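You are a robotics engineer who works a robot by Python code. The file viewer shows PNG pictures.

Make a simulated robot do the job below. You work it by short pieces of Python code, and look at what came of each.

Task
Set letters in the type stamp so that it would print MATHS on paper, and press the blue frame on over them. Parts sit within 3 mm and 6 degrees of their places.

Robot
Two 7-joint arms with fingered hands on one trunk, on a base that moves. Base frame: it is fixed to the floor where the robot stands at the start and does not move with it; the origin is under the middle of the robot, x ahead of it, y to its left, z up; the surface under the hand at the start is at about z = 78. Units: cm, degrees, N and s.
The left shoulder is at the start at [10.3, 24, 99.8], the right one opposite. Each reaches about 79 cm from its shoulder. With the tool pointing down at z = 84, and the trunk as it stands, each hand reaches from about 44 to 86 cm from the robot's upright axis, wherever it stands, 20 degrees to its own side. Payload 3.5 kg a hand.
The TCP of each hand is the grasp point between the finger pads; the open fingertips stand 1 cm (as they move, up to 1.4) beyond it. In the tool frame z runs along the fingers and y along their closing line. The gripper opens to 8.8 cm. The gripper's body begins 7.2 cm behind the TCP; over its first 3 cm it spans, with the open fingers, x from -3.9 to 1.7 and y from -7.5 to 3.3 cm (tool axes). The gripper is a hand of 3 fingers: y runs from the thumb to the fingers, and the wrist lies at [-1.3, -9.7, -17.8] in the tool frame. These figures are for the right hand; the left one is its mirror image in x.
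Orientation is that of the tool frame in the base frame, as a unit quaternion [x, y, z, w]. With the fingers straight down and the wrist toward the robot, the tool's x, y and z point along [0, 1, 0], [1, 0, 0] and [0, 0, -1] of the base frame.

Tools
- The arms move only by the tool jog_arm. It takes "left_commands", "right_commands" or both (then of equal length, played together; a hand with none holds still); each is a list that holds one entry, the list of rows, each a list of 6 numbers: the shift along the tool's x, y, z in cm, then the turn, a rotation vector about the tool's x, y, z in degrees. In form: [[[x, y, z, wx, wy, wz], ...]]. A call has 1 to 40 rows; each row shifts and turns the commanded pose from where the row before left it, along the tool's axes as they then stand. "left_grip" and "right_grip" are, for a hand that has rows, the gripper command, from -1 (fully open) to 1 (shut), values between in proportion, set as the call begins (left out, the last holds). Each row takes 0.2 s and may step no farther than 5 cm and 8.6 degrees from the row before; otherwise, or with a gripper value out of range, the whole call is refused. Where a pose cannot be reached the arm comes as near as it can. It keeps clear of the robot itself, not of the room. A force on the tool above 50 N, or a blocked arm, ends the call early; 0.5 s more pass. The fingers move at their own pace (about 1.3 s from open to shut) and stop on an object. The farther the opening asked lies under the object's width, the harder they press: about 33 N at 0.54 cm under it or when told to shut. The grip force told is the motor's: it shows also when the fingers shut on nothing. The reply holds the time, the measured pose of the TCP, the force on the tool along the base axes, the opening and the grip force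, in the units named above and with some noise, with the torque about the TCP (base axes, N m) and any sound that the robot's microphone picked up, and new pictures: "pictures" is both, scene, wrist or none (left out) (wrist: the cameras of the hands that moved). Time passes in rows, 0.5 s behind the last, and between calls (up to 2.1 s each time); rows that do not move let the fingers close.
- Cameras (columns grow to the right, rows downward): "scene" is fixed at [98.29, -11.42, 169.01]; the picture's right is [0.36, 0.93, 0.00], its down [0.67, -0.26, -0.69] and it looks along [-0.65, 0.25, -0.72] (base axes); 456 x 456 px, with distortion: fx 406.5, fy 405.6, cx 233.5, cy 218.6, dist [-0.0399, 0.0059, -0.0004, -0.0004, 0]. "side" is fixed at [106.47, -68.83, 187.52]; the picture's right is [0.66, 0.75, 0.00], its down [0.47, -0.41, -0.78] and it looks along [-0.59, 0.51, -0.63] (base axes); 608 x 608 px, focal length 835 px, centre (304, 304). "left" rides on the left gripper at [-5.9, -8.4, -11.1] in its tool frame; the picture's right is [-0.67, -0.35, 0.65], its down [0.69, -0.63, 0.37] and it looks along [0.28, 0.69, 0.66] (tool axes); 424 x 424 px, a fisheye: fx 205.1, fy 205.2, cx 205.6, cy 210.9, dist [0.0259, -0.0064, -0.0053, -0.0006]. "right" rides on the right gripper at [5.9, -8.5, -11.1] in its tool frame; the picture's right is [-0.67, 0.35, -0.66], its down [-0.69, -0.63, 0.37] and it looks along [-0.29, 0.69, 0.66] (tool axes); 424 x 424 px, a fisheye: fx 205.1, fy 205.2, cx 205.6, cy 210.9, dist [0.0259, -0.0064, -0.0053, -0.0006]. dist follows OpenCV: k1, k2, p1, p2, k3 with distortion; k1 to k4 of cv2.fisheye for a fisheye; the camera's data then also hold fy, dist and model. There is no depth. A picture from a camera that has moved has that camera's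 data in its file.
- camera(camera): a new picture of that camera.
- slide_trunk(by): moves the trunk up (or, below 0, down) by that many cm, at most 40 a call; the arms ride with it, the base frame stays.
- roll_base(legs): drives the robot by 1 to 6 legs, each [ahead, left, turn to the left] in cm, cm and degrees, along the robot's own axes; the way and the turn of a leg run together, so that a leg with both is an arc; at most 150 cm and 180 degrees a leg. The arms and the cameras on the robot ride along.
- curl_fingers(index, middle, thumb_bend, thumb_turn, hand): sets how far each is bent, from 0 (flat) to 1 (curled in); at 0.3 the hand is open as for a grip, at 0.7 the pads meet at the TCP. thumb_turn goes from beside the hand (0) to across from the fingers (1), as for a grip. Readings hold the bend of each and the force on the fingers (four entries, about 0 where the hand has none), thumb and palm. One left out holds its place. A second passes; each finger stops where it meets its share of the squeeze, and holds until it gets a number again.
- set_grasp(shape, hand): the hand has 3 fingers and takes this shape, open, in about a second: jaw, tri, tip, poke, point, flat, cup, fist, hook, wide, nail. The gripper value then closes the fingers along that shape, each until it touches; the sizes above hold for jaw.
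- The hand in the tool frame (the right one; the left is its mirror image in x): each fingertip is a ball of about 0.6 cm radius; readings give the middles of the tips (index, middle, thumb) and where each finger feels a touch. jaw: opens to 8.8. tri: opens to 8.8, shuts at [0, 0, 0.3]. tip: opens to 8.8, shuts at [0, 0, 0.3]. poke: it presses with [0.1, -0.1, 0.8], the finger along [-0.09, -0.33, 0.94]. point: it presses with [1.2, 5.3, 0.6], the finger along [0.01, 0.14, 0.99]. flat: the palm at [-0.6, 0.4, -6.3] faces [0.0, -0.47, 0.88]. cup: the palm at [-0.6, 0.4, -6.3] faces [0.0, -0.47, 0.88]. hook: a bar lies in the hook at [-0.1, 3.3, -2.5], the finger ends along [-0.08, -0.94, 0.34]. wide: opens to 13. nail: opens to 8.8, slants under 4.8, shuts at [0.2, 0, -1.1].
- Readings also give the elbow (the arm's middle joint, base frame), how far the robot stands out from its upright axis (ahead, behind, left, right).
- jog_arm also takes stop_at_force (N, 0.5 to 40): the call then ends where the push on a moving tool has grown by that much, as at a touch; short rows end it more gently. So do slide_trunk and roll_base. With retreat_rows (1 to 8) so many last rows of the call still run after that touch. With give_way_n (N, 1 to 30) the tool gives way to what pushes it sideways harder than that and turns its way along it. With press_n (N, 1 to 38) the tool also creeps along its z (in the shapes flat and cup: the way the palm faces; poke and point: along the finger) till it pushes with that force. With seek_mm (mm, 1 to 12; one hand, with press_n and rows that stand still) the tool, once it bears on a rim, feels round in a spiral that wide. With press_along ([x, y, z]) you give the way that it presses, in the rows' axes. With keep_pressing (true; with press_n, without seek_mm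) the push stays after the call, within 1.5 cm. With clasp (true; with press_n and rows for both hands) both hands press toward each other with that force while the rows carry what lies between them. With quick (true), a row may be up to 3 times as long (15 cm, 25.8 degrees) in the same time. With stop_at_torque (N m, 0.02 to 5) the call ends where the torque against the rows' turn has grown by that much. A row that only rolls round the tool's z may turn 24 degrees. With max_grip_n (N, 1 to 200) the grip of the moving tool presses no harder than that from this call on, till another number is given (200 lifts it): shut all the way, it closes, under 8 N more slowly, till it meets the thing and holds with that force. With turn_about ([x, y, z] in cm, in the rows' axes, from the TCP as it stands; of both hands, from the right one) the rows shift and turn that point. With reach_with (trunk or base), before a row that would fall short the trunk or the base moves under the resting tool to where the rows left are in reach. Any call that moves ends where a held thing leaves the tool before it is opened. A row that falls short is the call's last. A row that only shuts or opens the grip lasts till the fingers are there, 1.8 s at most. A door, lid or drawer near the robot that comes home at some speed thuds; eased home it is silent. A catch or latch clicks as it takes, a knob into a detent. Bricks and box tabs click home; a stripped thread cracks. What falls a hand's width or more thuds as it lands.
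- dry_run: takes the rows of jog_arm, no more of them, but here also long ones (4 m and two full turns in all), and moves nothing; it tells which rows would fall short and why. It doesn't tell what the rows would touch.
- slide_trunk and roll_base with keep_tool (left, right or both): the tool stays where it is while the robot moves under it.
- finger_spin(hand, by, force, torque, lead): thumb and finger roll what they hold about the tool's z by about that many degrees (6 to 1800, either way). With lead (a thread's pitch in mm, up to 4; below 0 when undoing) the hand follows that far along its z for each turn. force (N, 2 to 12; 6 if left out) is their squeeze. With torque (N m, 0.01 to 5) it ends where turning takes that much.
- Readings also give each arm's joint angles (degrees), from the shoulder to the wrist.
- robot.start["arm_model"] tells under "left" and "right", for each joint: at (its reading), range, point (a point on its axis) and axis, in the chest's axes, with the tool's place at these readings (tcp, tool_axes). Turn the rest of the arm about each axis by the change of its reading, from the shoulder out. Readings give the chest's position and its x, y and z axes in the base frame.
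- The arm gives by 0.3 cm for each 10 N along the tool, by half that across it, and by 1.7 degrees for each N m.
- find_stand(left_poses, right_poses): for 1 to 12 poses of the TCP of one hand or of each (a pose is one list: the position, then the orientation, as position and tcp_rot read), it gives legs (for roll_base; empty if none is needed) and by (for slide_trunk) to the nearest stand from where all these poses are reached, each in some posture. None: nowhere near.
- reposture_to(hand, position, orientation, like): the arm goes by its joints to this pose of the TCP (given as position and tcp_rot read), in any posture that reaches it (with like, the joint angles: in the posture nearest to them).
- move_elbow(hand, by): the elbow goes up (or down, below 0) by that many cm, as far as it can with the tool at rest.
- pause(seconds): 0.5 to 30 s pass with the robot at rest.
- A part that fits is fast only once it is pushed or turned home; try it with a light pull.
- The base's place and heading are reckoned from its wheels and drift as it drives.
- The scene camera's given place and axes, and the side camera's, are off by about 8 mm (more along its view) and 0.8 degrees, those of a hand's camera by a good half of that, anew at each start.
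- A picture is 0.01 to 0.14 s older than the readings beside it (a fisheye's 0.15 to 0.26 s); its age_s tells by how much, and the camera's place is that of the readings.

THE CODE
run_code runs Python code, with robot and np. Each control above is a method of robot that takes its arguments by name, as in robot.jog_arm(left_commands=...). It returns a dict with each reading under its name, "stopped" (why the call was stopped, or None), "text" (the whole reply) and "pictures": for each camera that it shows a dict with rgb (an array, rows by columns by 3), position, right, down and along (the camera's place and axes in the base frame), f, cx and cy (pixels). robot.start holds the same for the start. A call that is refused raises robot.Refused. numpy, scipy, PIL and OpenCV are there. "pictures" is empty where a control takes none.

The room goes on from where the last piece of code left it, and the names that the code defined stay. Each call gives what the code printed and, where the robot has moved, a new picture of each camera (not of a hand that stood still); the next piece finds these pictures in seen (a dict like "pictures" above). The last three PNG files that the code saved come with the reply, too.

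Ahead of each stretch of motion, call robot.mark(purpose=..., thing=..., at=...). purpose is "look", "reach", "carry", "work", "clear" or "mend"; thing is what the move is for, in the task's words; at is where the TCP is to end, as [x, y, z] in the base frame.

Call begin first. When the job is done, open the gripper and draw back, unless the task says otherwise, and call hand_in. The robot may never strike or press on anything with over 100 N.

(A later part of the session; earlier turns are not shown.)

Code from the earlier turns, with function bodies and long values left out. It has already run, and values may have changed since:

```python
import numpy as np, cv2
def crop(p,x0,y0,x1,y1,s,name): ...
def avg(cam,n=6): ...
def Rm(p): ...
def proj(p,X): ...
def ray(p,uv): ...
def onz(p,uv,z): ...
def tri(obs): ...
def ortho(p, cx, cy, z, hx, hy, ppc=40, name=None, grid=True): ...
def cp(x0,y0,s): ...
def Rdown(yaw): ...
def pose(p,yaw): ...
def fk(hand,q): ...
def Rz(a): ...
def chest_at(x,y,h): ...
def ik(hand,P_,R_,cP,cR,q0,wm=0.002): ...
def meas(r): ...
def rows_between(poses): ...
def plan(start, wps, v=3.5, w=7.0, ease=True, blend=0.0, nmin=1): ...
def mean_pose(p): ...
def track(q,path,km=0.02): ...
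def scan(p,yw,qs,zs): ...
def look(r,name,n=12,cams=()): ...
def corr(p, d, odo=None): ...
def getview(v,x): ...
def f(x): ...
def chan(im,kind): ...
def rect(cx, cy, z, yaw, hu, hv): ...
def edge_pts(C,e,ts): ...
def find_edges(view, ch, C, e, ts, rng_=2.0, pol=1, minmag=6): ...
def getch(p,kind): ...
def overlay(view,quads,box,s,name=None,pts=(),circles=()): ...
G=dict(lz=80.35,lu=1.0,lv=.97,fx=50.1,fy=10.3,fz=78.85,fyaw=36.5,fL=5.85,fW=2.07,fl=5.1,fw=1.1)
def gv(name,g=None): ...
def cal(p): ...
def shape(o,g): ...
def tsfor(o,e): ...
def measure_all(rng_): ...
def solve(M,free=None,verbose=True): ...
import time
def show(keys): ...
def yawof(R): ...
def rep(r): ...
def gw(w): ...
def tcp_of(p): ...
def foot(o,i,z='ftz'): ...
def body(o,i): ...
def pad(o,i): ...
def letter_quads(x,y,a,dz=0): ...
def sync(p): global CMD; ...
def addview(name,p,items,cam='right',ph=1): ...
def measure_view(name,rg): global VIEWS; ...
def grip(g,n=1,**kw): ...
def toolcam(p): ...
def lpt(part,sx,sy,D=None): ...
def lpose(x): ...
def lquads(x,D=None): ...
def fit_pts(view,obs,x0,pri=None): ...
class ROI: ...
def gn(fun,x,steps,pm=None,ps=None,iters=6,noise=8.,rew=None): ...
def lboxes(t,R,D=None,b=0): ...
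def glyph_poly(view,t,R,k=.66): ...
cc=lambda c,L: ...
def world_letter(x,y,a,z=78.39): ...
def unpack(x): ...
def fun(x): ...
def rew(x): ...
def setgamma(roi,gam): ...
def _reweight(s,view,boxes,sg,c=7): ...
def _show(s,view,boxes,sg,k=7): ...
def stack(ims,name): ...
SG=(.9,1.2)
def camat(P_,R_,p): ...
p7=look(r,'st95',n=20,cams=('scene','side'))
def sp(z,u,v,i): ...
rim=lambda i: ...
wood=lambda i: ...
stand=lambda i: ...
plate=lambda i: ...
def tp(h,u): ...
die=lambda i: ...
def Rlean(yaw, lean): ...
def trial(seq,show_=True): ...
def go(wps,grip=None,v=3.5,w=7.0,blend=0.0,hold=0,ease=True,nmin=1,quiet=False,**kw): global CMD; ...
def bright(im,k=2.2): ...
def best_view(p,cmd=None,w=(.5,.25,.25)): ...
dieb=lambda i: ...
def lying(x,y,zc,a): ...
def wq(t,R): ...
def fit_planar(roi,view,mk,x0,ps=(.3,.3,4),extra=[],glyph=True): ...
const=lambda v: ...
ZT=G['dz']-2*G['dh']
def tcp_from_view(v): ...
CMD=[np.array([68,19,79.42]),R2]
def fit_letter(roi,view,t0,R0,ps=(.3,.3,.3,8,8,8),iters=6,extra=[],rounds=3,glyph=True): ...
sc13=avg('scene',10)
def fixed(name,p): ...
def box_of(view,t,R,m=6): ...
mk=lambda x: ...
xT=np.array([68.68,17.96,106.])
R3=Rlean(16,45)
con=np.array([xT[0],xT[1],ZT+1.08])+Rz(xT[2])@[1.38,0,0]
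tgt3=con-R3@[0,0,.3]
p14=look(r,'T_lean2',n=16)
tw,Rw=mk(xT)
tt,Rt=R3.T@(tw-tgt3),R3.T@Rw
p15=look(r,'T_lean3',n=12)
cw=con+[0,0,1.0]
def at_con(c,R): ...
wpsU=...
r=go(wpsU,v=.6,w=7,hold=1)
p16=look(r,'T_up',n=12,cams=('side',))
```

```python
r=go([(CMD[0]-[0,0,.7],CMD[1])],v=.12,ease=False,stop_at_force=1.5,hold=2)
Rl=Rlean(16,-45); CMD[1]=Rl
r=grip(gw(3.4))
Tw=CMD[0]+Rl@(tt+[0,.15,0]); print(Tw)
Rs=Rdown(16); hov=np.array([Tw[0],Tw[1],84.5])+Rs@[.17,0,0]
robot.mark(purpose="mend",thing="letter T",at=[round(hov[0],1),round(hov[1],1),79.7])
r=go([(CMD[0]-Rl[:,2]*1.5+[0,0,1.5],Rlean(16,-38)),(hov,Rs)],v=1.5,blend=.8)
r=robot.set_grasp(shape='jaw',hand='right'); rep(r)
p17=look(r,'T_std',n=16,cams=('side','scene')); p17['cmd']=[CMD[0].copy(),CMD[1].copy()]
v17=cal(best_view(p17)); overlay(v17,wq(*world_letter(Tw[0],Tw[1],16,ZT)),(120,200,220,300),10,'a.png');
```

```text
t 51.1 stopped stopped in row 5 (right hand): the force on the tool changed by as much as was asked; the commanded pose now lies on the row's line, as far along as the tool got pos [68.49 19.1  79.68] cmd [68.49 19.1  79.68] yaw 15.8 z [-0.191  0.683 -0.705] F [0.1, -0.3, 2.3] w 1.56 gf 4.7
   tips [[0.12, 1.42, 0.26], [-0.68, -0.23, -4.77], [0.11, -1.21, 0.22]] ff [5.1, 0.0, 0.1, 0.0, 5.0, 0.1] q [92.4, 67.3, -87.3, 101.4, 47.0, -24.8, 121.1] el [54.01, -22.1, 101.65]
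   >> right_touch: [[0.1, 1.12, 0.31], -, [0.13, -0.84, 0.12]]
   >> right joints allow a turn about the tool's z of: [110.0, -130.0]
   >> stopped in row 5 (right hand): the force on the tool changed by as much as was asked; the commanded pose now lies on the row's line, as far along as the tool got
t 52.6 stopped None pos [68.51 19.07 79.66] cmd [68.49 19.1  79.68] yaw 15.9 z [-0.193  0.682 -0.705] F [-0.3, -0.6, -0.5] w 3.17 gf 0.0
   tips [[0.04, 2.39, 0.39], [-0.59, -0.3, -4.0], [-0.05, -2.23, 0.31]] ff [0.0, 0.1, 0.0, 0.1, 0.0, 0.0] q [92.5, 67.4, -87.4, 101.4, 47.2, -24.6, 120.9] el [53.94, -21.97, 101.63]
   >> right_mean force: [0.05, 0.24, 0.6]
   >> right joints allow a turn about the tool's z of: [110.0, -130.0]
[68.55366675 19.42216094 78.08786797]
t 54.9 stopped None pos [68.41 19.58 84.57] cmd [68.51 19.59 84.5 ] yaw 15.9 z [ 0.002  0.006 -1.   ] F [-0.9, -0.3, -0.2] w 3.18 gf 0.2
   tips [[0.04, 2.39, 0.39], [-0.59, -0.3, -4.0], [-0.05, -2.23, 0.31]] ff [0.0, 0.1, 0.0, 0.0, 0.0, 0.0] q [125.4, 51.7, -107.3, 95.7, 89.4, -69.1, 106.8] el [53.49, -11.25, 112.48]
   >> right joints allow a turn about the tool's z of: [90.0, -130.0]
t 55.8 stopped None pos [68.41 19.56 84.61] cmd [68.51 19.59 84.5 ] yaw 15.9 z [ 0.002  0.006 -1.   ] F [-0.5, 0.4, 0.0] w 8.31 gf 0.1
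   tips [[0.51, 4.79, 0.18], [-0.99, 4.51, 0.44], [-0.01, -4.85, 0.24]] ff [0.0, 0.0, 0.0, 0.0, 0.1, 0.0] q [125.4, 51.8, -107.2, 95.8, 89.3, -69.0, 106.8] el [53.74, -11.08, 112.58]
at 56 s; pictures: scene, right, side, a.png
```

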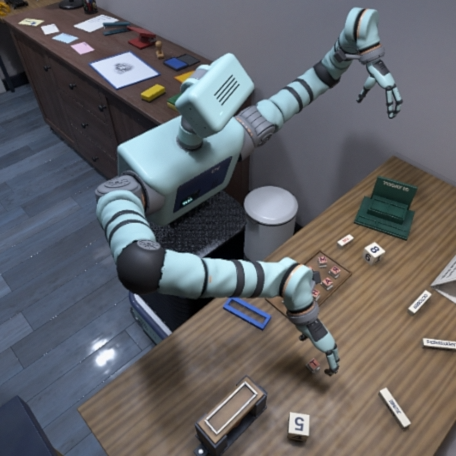

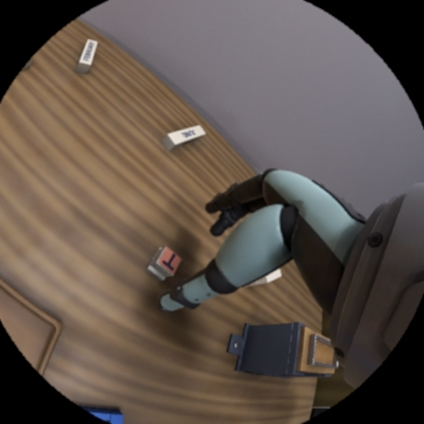

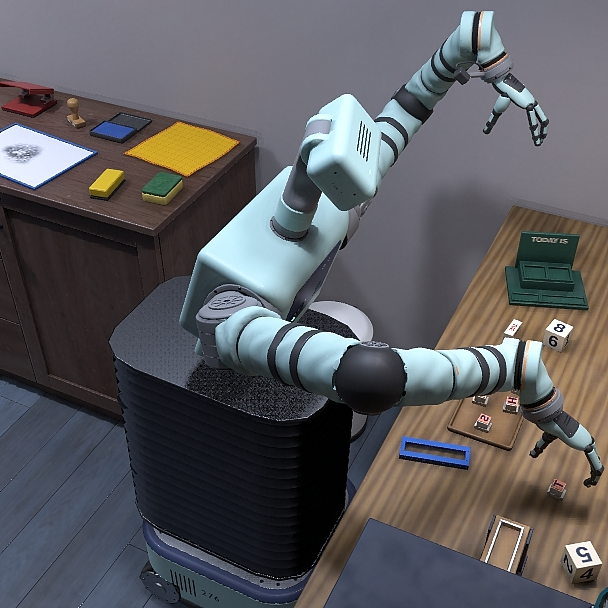

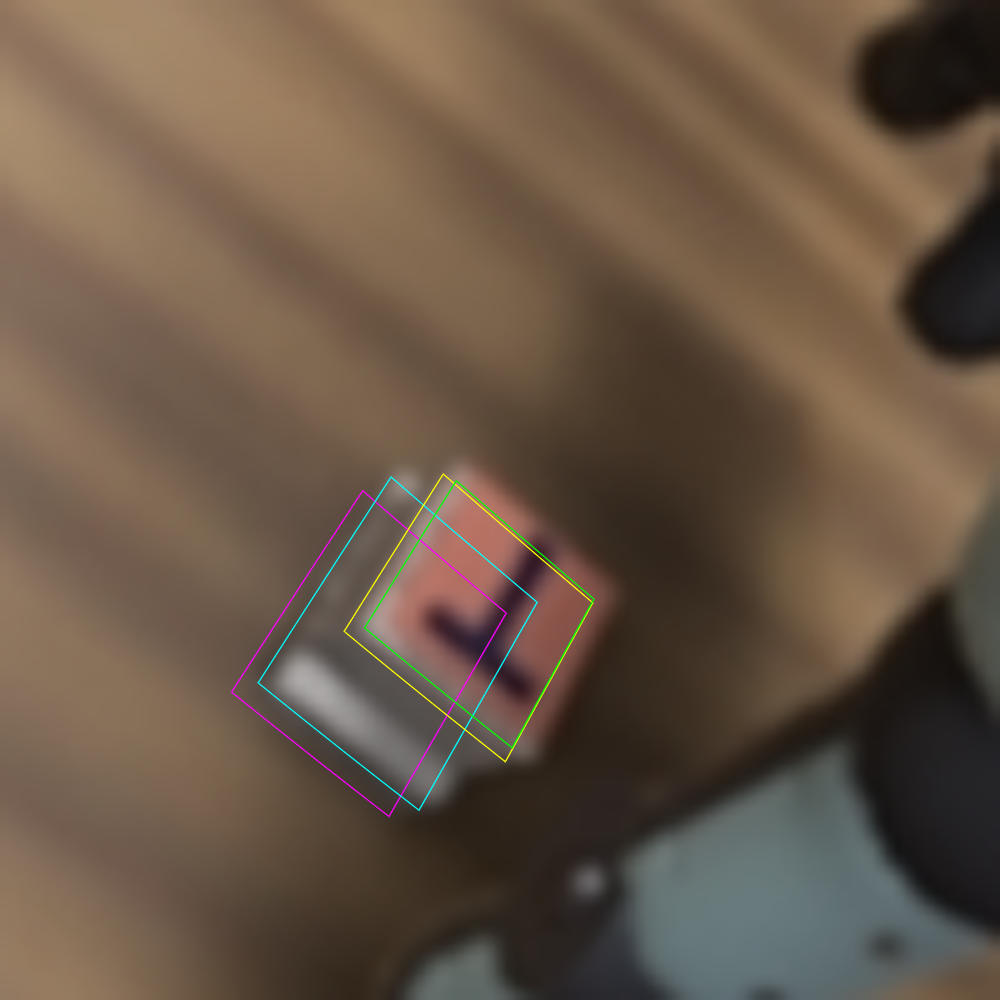

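```python
def locate(view,x0,z,m=6,ps=(.4,.4,5),excl=(),extra=[]):
    mk=lambda x:world_letter(x[0],x[1],x[2],z)
    roi=ROI(view,box_of(view,*mk(x0),m),excl=excl); setgamma(roi,2.2)
    xx,sd,rms=fit_planar(roi,view,mk,x0,ps=ps,extra=extra)
    return xx,rms,overlay(view,wq(*mk(xx)),roi.box,max(1,int(450/roi.h)))
for z in [77.93,78.1]:
    ims=[]
    for v in [v17,fixed('side',p17['others']['side']),fixed('scene',p17['others']['scene'])]:
        xx,rms,im=locate(v,[68.6,19.3,16],z); print(z,xx.round(2),round(rms,1)); ims.append(im)
stack(ims,'a.png')
```

```text
77.93 [68.73 19.37 17.7 ] 4.0
77.93 [68.47 19.55 16.5 ] 17.6
77.93 [68.65 19.3  14.6 ] 7.1
78.1 [68.65 19.39 17.22] 3.3
78.1 [68.53 19.41 16.39] 17.6
78.1 [68.67 19.32 14.79] 7.4
at 56 s; pictures: a.png
```

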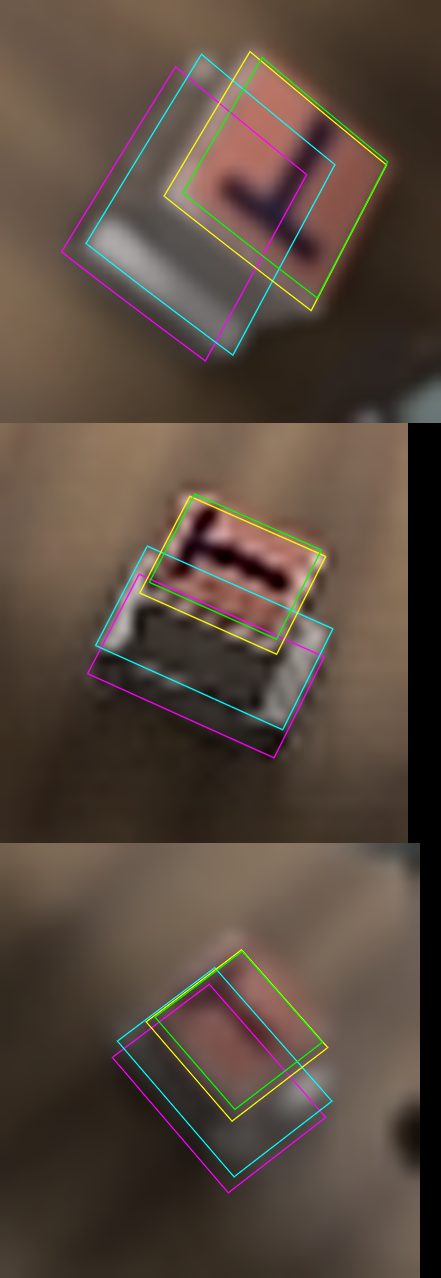

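```python
def descend_on(x,zb,pv,opening=3.3,h=1.77):
    global tt,Rt
    R_=Rdown(x[2]); tgt=np.array([x[0],x[1],zb+h])+R_@[.17,.05,0]; off=CMD[0]-pv['tcp'][0]
    mid=tgt+off+[0,0,min(2.0,(CMD[0][2]-tgt[2])*.6)]
    r=go([(mid,R_),(tgt+off,R_)],grip=gw(opening),v=1.0,stop_at_force=4,hold=2)
    p=look(r,'at',n=16); p['cmd']=[CMD[0].copy(),CMD[1].copy()]
    tt,Rt=np.array([-.17,-.05,h]),np.eye(3)
    return p
p18=descend_on([68.65,19.39,17],78.1,v17)
thumbO=cc(cp(150,195,10),[(200,780),(250,720),(400,680),(600,680),(650,600),(700,400),(1000,400),(1000,1000),(200,1000)])
def inhand_upright(p,x0,h,excl):
    v=toolcam(p); mk=lambda x:(np.array([x[0],x[1],h]),Rz(x[2]))
    roi=ROI(p,box_of(v,*mk(x0),6),excl=excl); setgamma(roi,2.2)
    xx,sd,rms=fit_planar(roi,v,mk,x0,ps=(.3,.3,5)); return xx,rms,v,mk(xx)
xx,rms,v,(t_,R_)=inhand_upright(p18,[-.17,-.05,0],1.77,[thumbO]); print(xx.round(2),rms)
overlay(v,wq(t_,R_),(150,195,250,295),10,'a.png',pts=thumbO);
```

```text
t 58.6 stopped None pos [68.43 19.54 79.7 ] cmd [68.68 19.54 79.84] yaw 16.5 z [ 0.001  0.004 -1.   ] F [0.5, 0.1, 0.5] w 3.28 gf 0.0
   tips [[0.55, 2.34, 0.3], [-1.04, 2.23, 0.41], [0.02, -2.36, 0.18]] ff [0.0, 0.0, 0.0, 0.0, 0.0, 0.0] q [120.1, 49.7, -107.9, 94.8, 82.3, -66.1, 109.4] el [54.57, -10.47, 109.87]
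   >> right_mean force: [0.28, 0.01, 0.02]
   >> right joints allow a turn about the tool's z of: [90.0, -120.0]
[-0.26  0.12 -1.66] 5.057244434115618
at 59 s; pictures: scene, right, side, a.png
```

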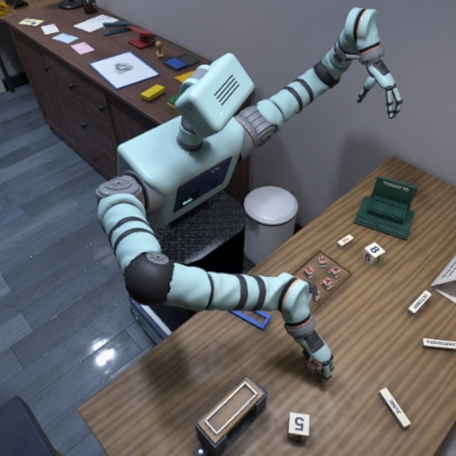

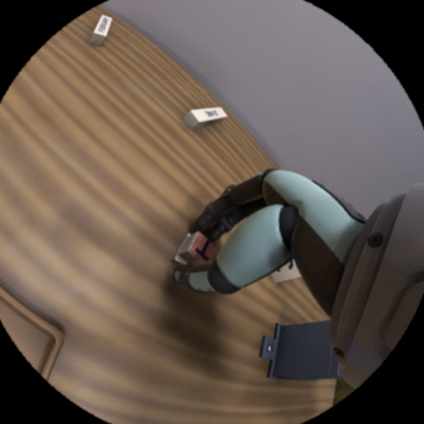

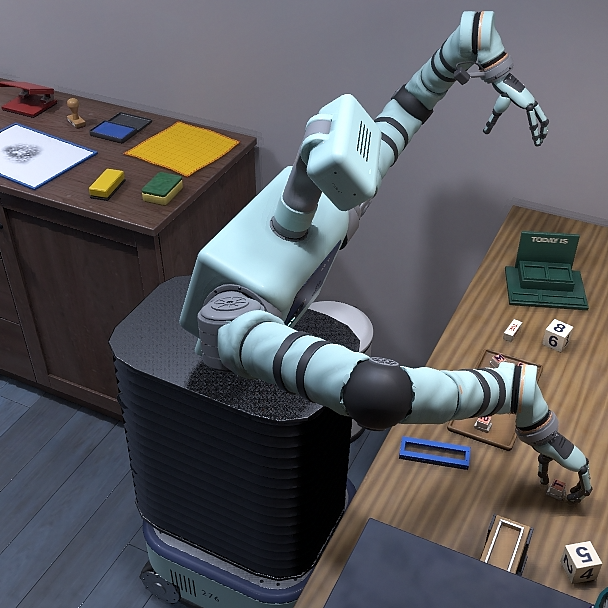

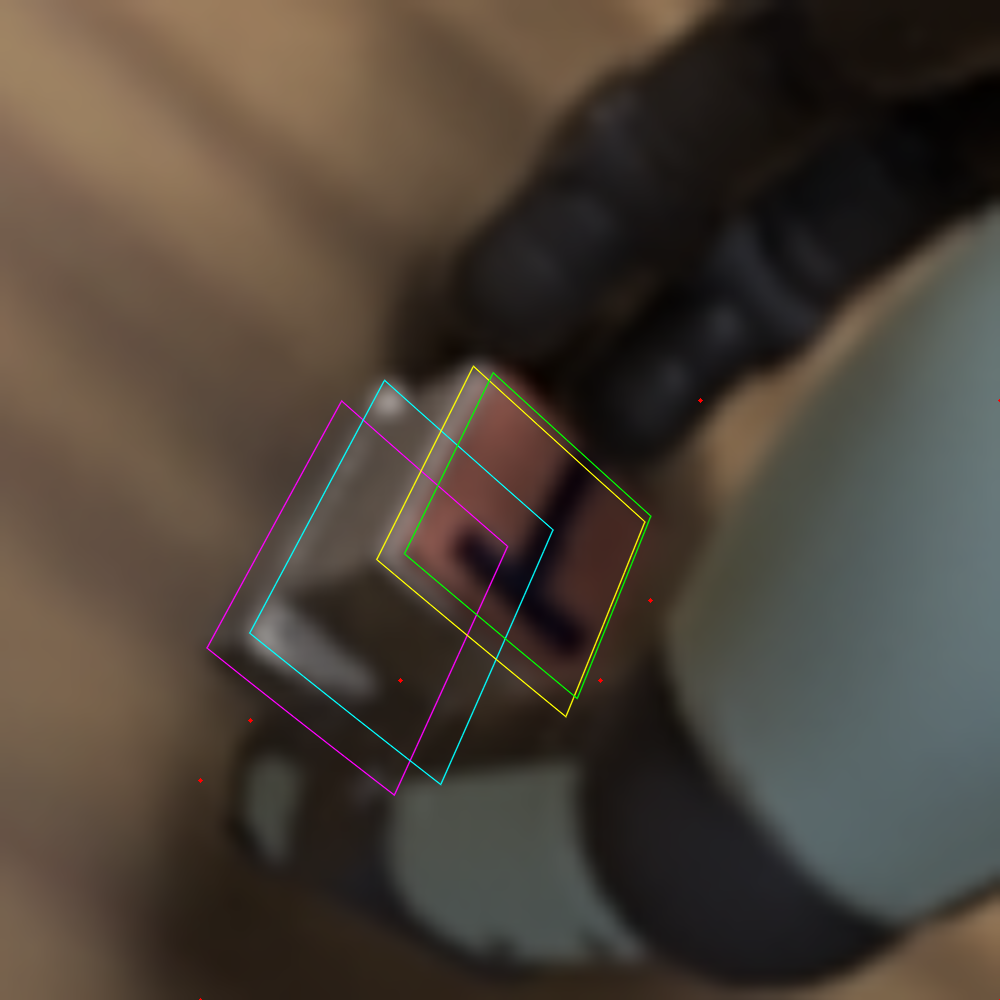

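```python
r=grip(1,n=3,max_grip_n=7)
p19=look(r,'Tg',n=24); p19['cmd']=[CMD[0].copy(),CMD[1].copy()]
crop(bright(p19['rgb'],1.5),150,195,250,295,10,'a.png')
for h in [1.5,1.6,1.7,1.8]:
    xx,rms,v,(t_,R_)=inhand_upright(p18,[-.2,.05,0],h,[thumbO]); print(h,xx.round(2),round(rms,2))
print(tcp_of(p18)[0],tcp_of(p19)[0])
```

```text
t 60.2 stopped None pos [68.43 19.55 79.71] cmd [68.68 19.54 79.84] yaw 16.5 z [ 0.001  0.004 -1.   ] F [-0.2, 0.8, -0.3] w 1.62 gf 7.1
   tips [[0.46, 1.35, 0.33], [-0.93, 1.24, 0.34], [0.1, -1.5, 0.23]] ff [3.9, 2.7, 0.0, 0.1, 6.5, 0.0] q [120.1, 49.7, -107.9, 94.8, 82.3, -66.2, 109.4] el [54.57, -10.47, 109.87]
   >> right_mean force: [0.02, 0.04, 0.07]
   >> right_touch: [[0.6, 0.94, 0.31], [-0.91, 0.8, 0.29], [-0.03, -1.0, 0.2]]
   >> right joints allow a turn about the tool's z of: [90.0, -120.0]
1.5 [-0.15 -0.09 -0.96] 4.45
1.6 [-0.2  -0.   -0.81] 4.66
1.7 [-0.24  0.07 -1.23] 4.81
1.8 [-0.27  0.15 -1.73] 4.96
[68.67375796 19.67997954 79.71385543] [68.68454316 19.68908317 79.7248089 ]
at 60 s; pictures: scene, right, side, a.png
```

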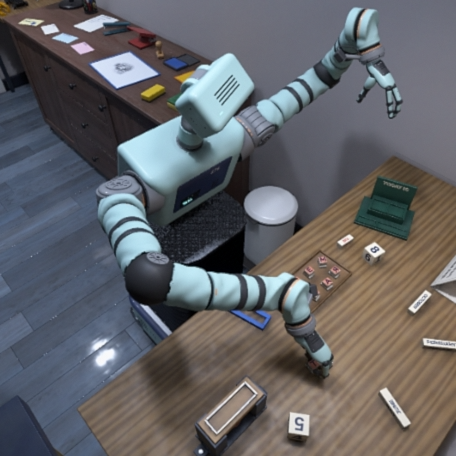

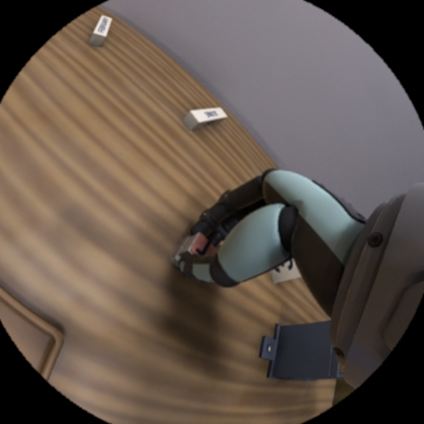

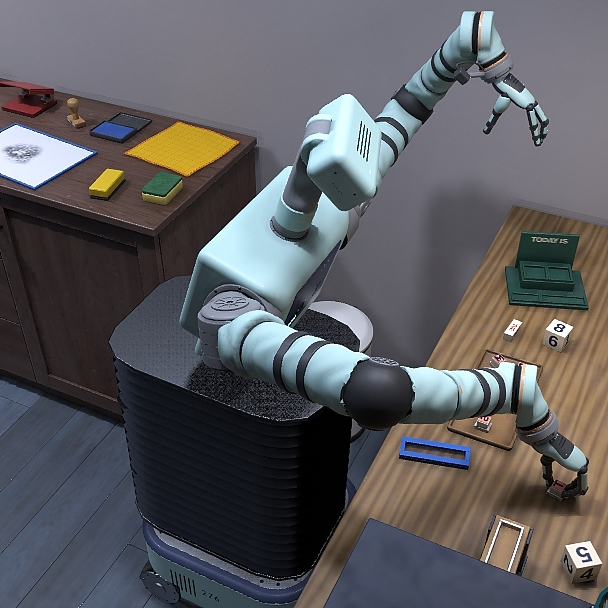

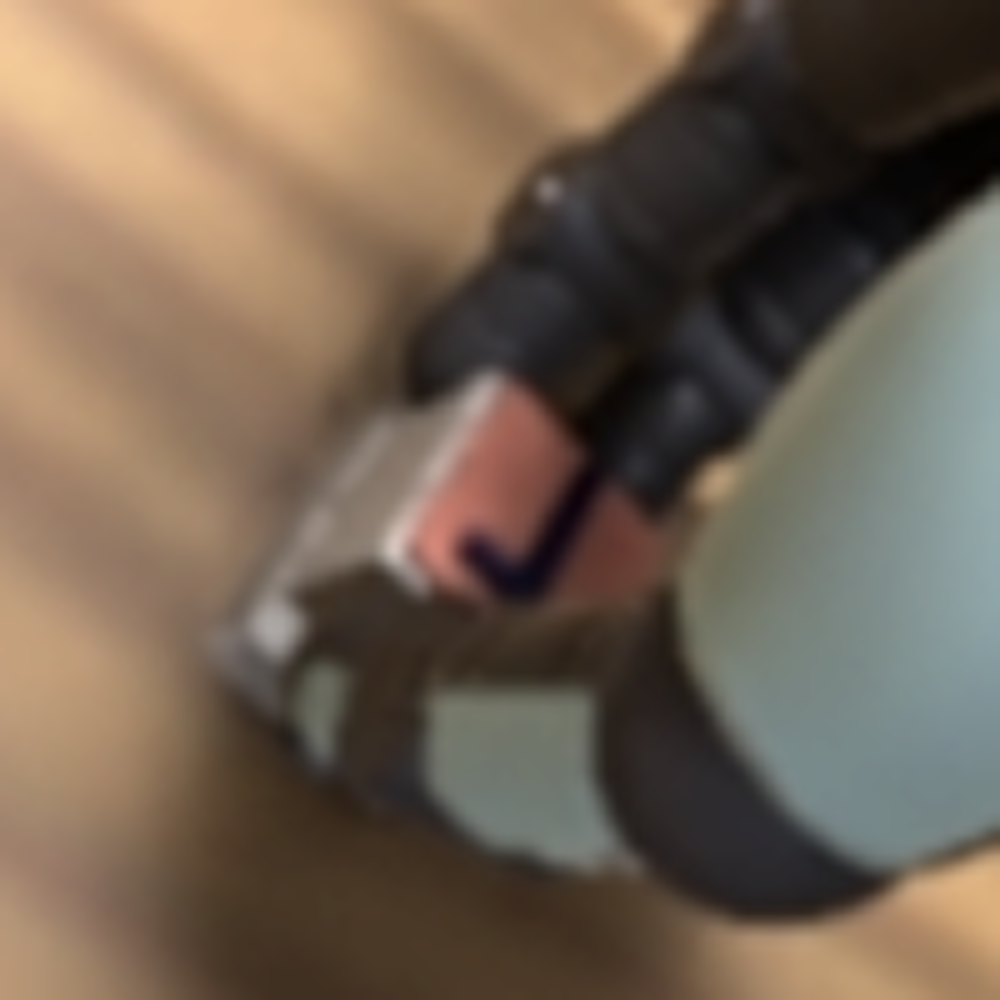

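```python
thumbC=cc(cp(150,195,10),[(270,760),(285,660),(330,600),(430,585),(560,590),(660,565),(690,500),(720,400),(1000,400),(1000,1000),(270,1000)])
xx,rms,v,(t19,R19)=inhand_upright(p19,[-.25,-.05,3],1.6,[thumbC]); print(xx.round(2),rms)
overlay(v,wq(t19,R19),(150,195,250,295),10,'b.png',pts=thumbC);
robot.mark(purpose="carry",thing="letter T",at=[72.9,-1.8,87.8])
Rp=Rdown(G['sa'])@R19.T
r=go([(CMD[0]+[0,0,4],CMD[1]),([70,12,92],Rdown(21)),([G['sx'],G['sy'],95],Rp)],v=3.2,blend=1.2,hold=2)
p20=look(r,'st95',n=24,cams=('scene','side')); p20['cmd']=[CMD[0].copy(),CMD[1].copy()]
crop(p20,70,200,230,330,7,'a.png');
```

```text
[-0.26 -0.03  3.03] 3.725458747403899
t 63.0 stopped None pos [72.77 -2.05 94.93] cmd [72.89 -1.87 95.  ] yaw 26.1 z [ 0.001  0.006 -1.   ] F [-0.3, -0.1, -0.3] w 1.61 gf 7.2
   tips [[0.46, 1.35, 0.33], [-0.93, 1.24, 0.34], [0.1, -1.5, 0.23]] ff [4.0, 2.6, 0.1, 0.0, 6.8, 0.0] q [127.5, 91.7, -101.1, 104.0, 105.9, -66.0, 57.5] el [46.76, -30.79, 113.49]
   >> right_mean force: [0.3, -0.28, -0.22]
   >> right_touch: [[0.6, 0.94, 0.27], [-0.9, 0.82, 0.3], [0.02, -0.99, 0.14]]
   >> right joints allow a turn about the tool's z of: [110.0, -90.0]
at 63 s; pictures: scene, right, side, b.png, a.png
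```

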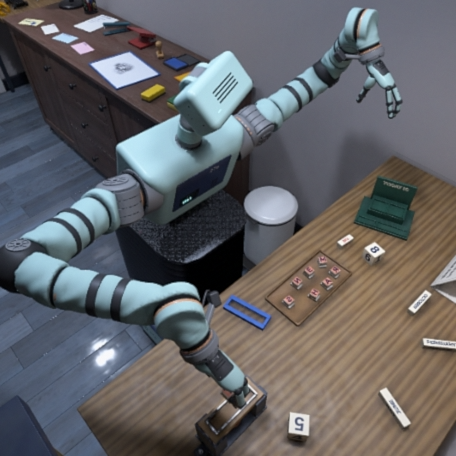

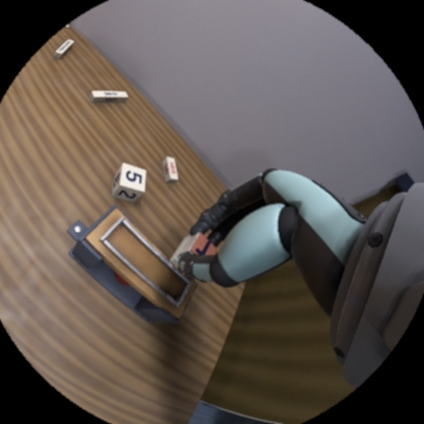

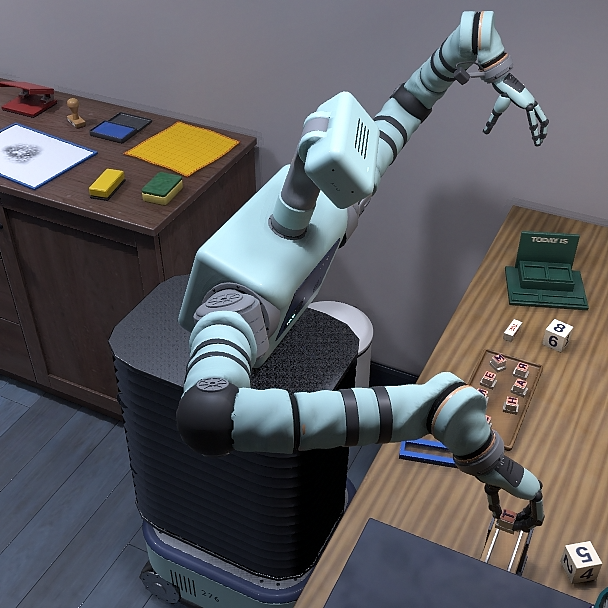

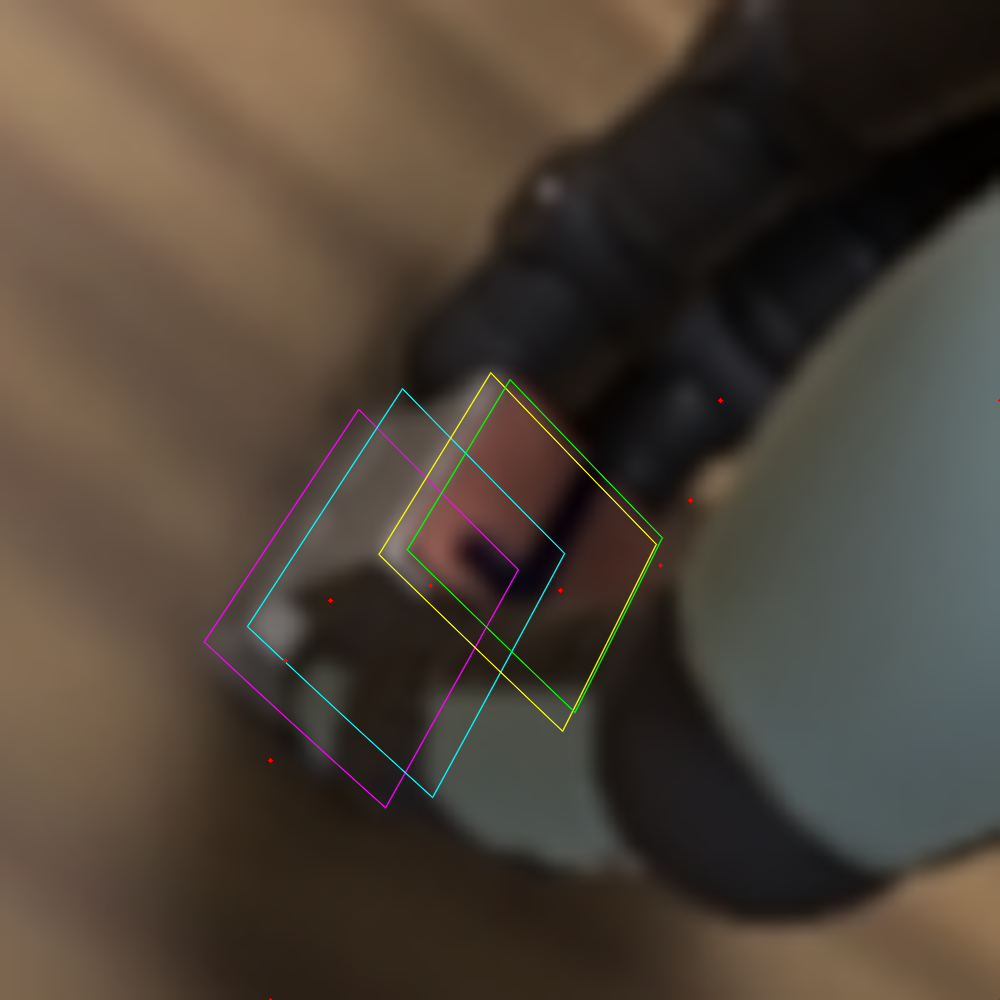

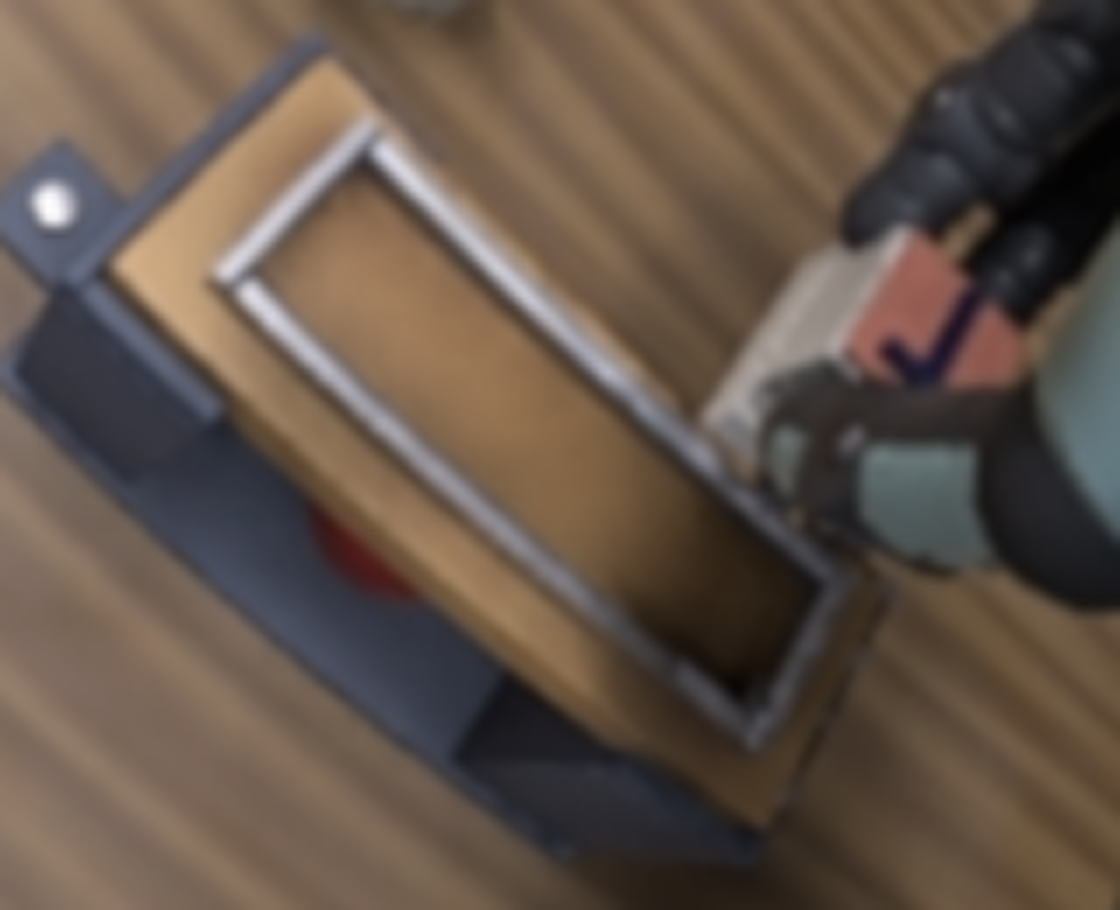

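```python
SDm=dict(gu=1.36,gv=5.05,th=.35,rh=.65,wu=2.47,wv=6.55,wt=1.4)
def sboxes(c,R,D=None,b=10):
    # c: middle of the groove floor; R columns: u (across), v (along), up
    D=D or SDm; out=[(b,c-R[:,2]*D['wt']/2,R,np.array([D['wu'],D['wv'],D['wt']/2]))]
    for i,s_ in enumerate((1,-1)):
        out.append((b+1+i,c+R@[s_*(D['gu']+D['th']/2),0,D['rh']/2],R,np.array([D['th']/2,D['gv'],D['rh']/2])))
        out.append((b+3+i,c+R@[0,s_*(D['gv']+D['th']/2),D['rh']/2],R,np.array([D['gu']+D['th'],D['th']/2,D['rh']/2])))
    return out
def squads(c,R,D=None):
    D=D or SDm; f=lambda u,v,z:np.array([c+R@[a*u,b*v,z] for a,b in[(1,-1),(1,1),(-1,1),(-1,-1)]])
    return [(f(D['gu'],D['gv'],D['rh']),0),(f(D['gu']+D['th'],D['gv']+D['th'],D['rh']),0),(f(D['gu'],D['gv'],0),3),(f(D['wu'],D['wv'],0),1)]
p20b=best_view(p20); v20=cal(p20b)
c0=np.array([G['sx'],G['sy'],G['wz']]); R0=Rz(G['sa'])
overlay(v20,squads(c0,R0),(80,200,210,325),8,'a.png')
crop(p20,92,208,142,258,20,'b.png')
crop(p7,198,288,238,328,24,'c.png');
```

```text
at 63 s; pictures: a.png, b.png, c.png
```

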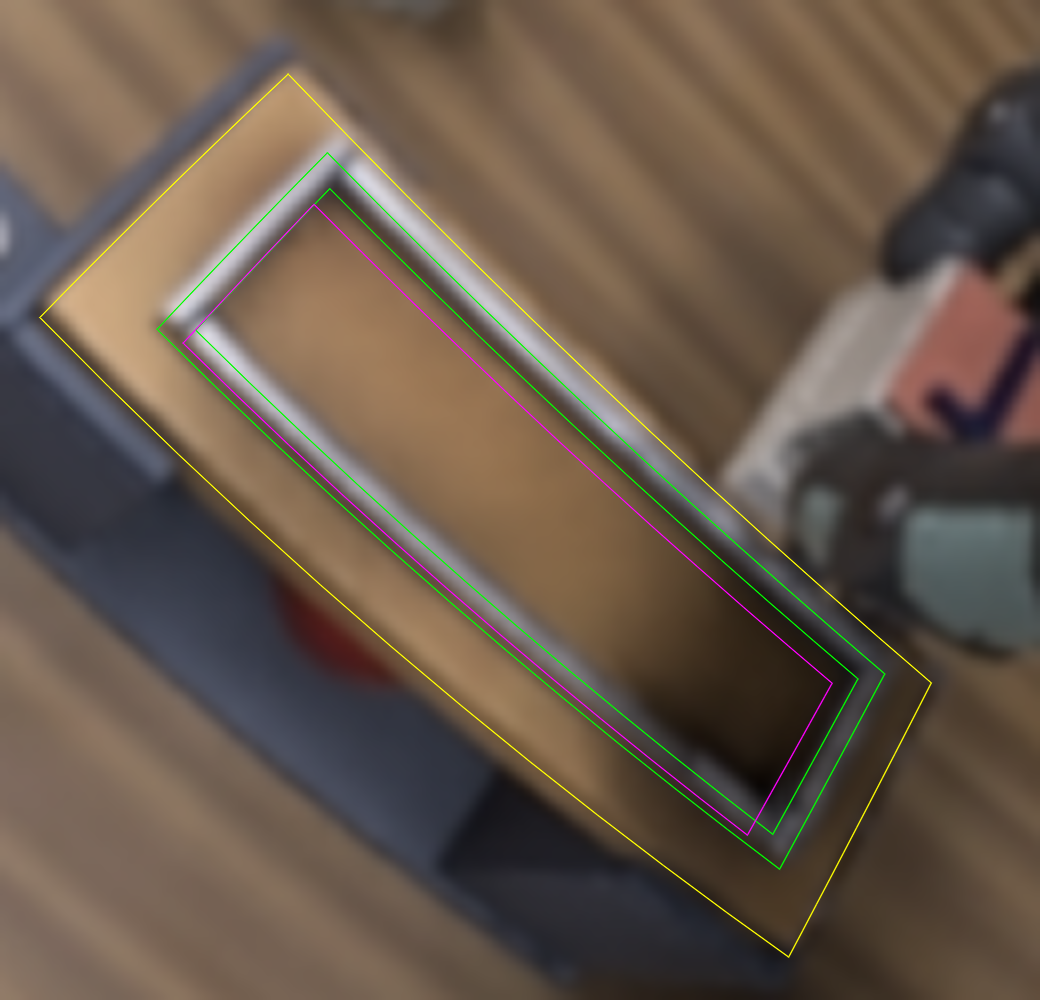

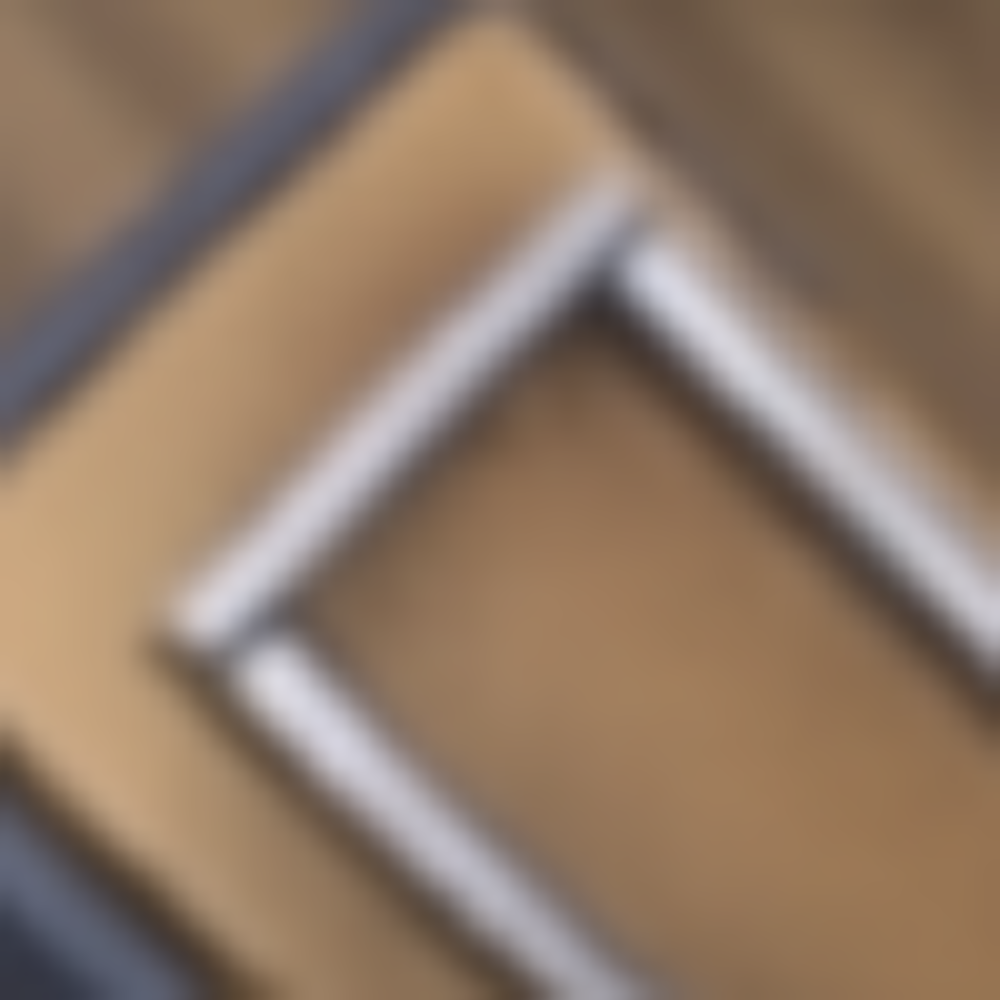

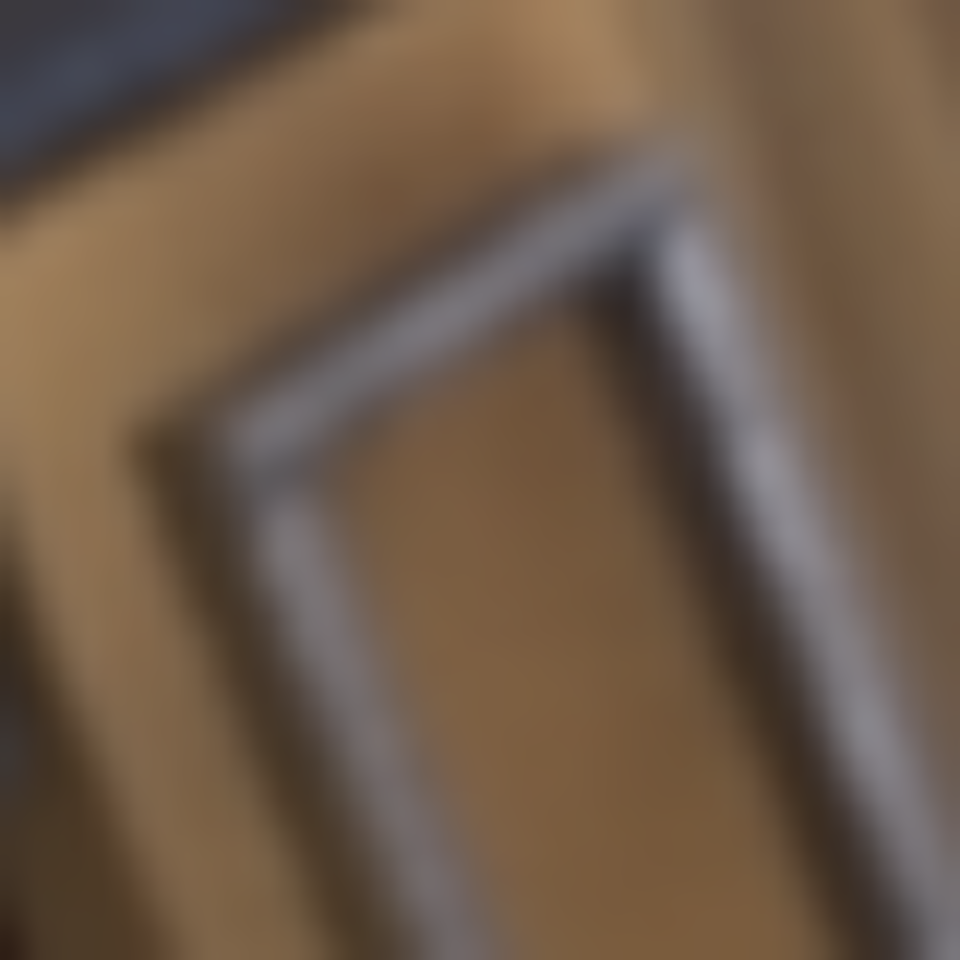

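```python
def sbox_of(view,c,R,m=4):
    uv=np.concatenate([proj(view,C) for C,_ in squads(c,R)]); b=np.r_[np.floor(uv.min(0))-m,np.ceil(uv.max(0))+m]; H,W=view['rgb'].shape[:2]
    return np.clip(b,0,[W,H,W,H])
handC=cc(cp(150,195,10),[(170,640),(340,370),(480,330),(1100,100),(1100,950),(600,900),(420,860),(300,790)])
def near_rim(roi,view,c,R,pad=.75):
    m=np.zeros((roi.h,roi.w),np.uint8); hull=cv2.convexHull(np.round((np.concatenate([proj(view,np.array([c+R@[a*(2.47+.15),b*(6.55+.15),0] for a in np.linspace(-1,1,5) for b in np.linspace(-1,1,9)]))])-roi.box[:2])*16).astype(np.int32))
    cv2.fillPoly(m,[hull],1,shift=4); return m>0
sviews=[('r20',v20,[handC],.15,SG),('r7',gv('r7'),[],.2,SG),('scene',fixed('scene',sc13),[],.4,(.7,1.2)),('right',gv('right'),[],.3,SG)]
sro=[]
for nm,v,ex,sdp,sg in sviews:
    roi=ROI(v,sbox_of(v,c0,R0),excl=ex,ss=3 if nm[0]=='r' and nm!='right' else 5); setgamma(roi,2.2); sro.append(roi)
sk=['gu','gv','th','rh','wu','wv']
def sun(x):
    D=dict(SDm); D.update(zip(sk,x[:6])); out=[]
    for i,(nm,v,ex,sdp,sg) in enumerate(sviews):
        a=x[6+4*i:10+4*i]; d=c0-v['position']; d/=np.linalg.norm(d); e1=np.cross(d,[0,0,1]); e1/=np.linalg.norm(e1); e2=np.cross(d,e1)
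        out.append((sro[i],v,c0+a[0]*e1+a[1]*e2+a[2]*d,Rz(G['sa']+a[3]),sg))
    return D,out
def sfun(x):
    D,out=sun(x); return np.concatenate([roi.resid(v,sboxes(c,R,D),sg) for roi,v,c,R,sg in out])
def srew(x):
    D,out=sun(x); return [round(roi.reweight(v,sboxes(c,R,D),sg),1) for roi,v,c,R,sg in out]
x=np.r_[[SDm[k] for k in sk],np.zeros(4*len(sviews))]; x[7]=0; pm=x.copy()
ps=np.r_[[.3]*6,np.concatenate([[.4,.4,s_[3],.5] for s_ in sviews])]; steps=np.r_[[.025]*6,np.tile([.03,.03,.1,.3],len(sviews))]
t0=time.time()
for k in range(3):
    D,out=sun(x)
    for roi,v,c,R,sg in out: roi.prepare(v,sboxes(c,R,D),extra_ok=near_rim(roi,v,c,R),grid=9)
    x,sd=gn(sfun,x,steps,pm,ps,4,rew=srew); print(dict(zip(sk,x[:6].round(3).tolist())),srew(x),time.time()-t0)
print(sd[:6].round(3)); D,out=sun(x)
for roi,v,c,R,sg in out: print(c.round(2),np.degrees(np.arctan2(R[1,0],R[0,0])).round(2))
stack([roi.show(v,sboxes(c,R,D),sg,4) for roi,v,c,R,sg in out],'a.png')
```

```text
{'gu': 1.424, 'gv': 5.155, 'th': 0.306, 'rh': 0.733, 'wu': 2.434, 'wv': 6.586} [13.0, 3.6, 8.0, 4.7] 53.481789112091064
{'gu': 1.431, 'gv': 5.17, 'th': 0.3, 'rh': 0.795, 'wu': 2.446, 'wv': 6.598} [11.6, 3.7, 7.7, 4.8] 104.50501441955566
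{'gu': 1.431, 'gv': 5.17, 'th': 0.3, 'rh': 0.795, 'wu': 2.446, 'wv': 6.598} [10.1, 3.6, 7.5, 4.7] 119.00938868522644
[0.003 0.004 0.005 0.005 0.005 0.007]
[72.82 -1.85 85.86] 23.3
[73.1  -1.93 85.93] 23.15
[72.89 -1.9  86.08] 23.26
[72.96 -1.82 85.9 ] 23.47
at 63 s; pictures: a.png
```

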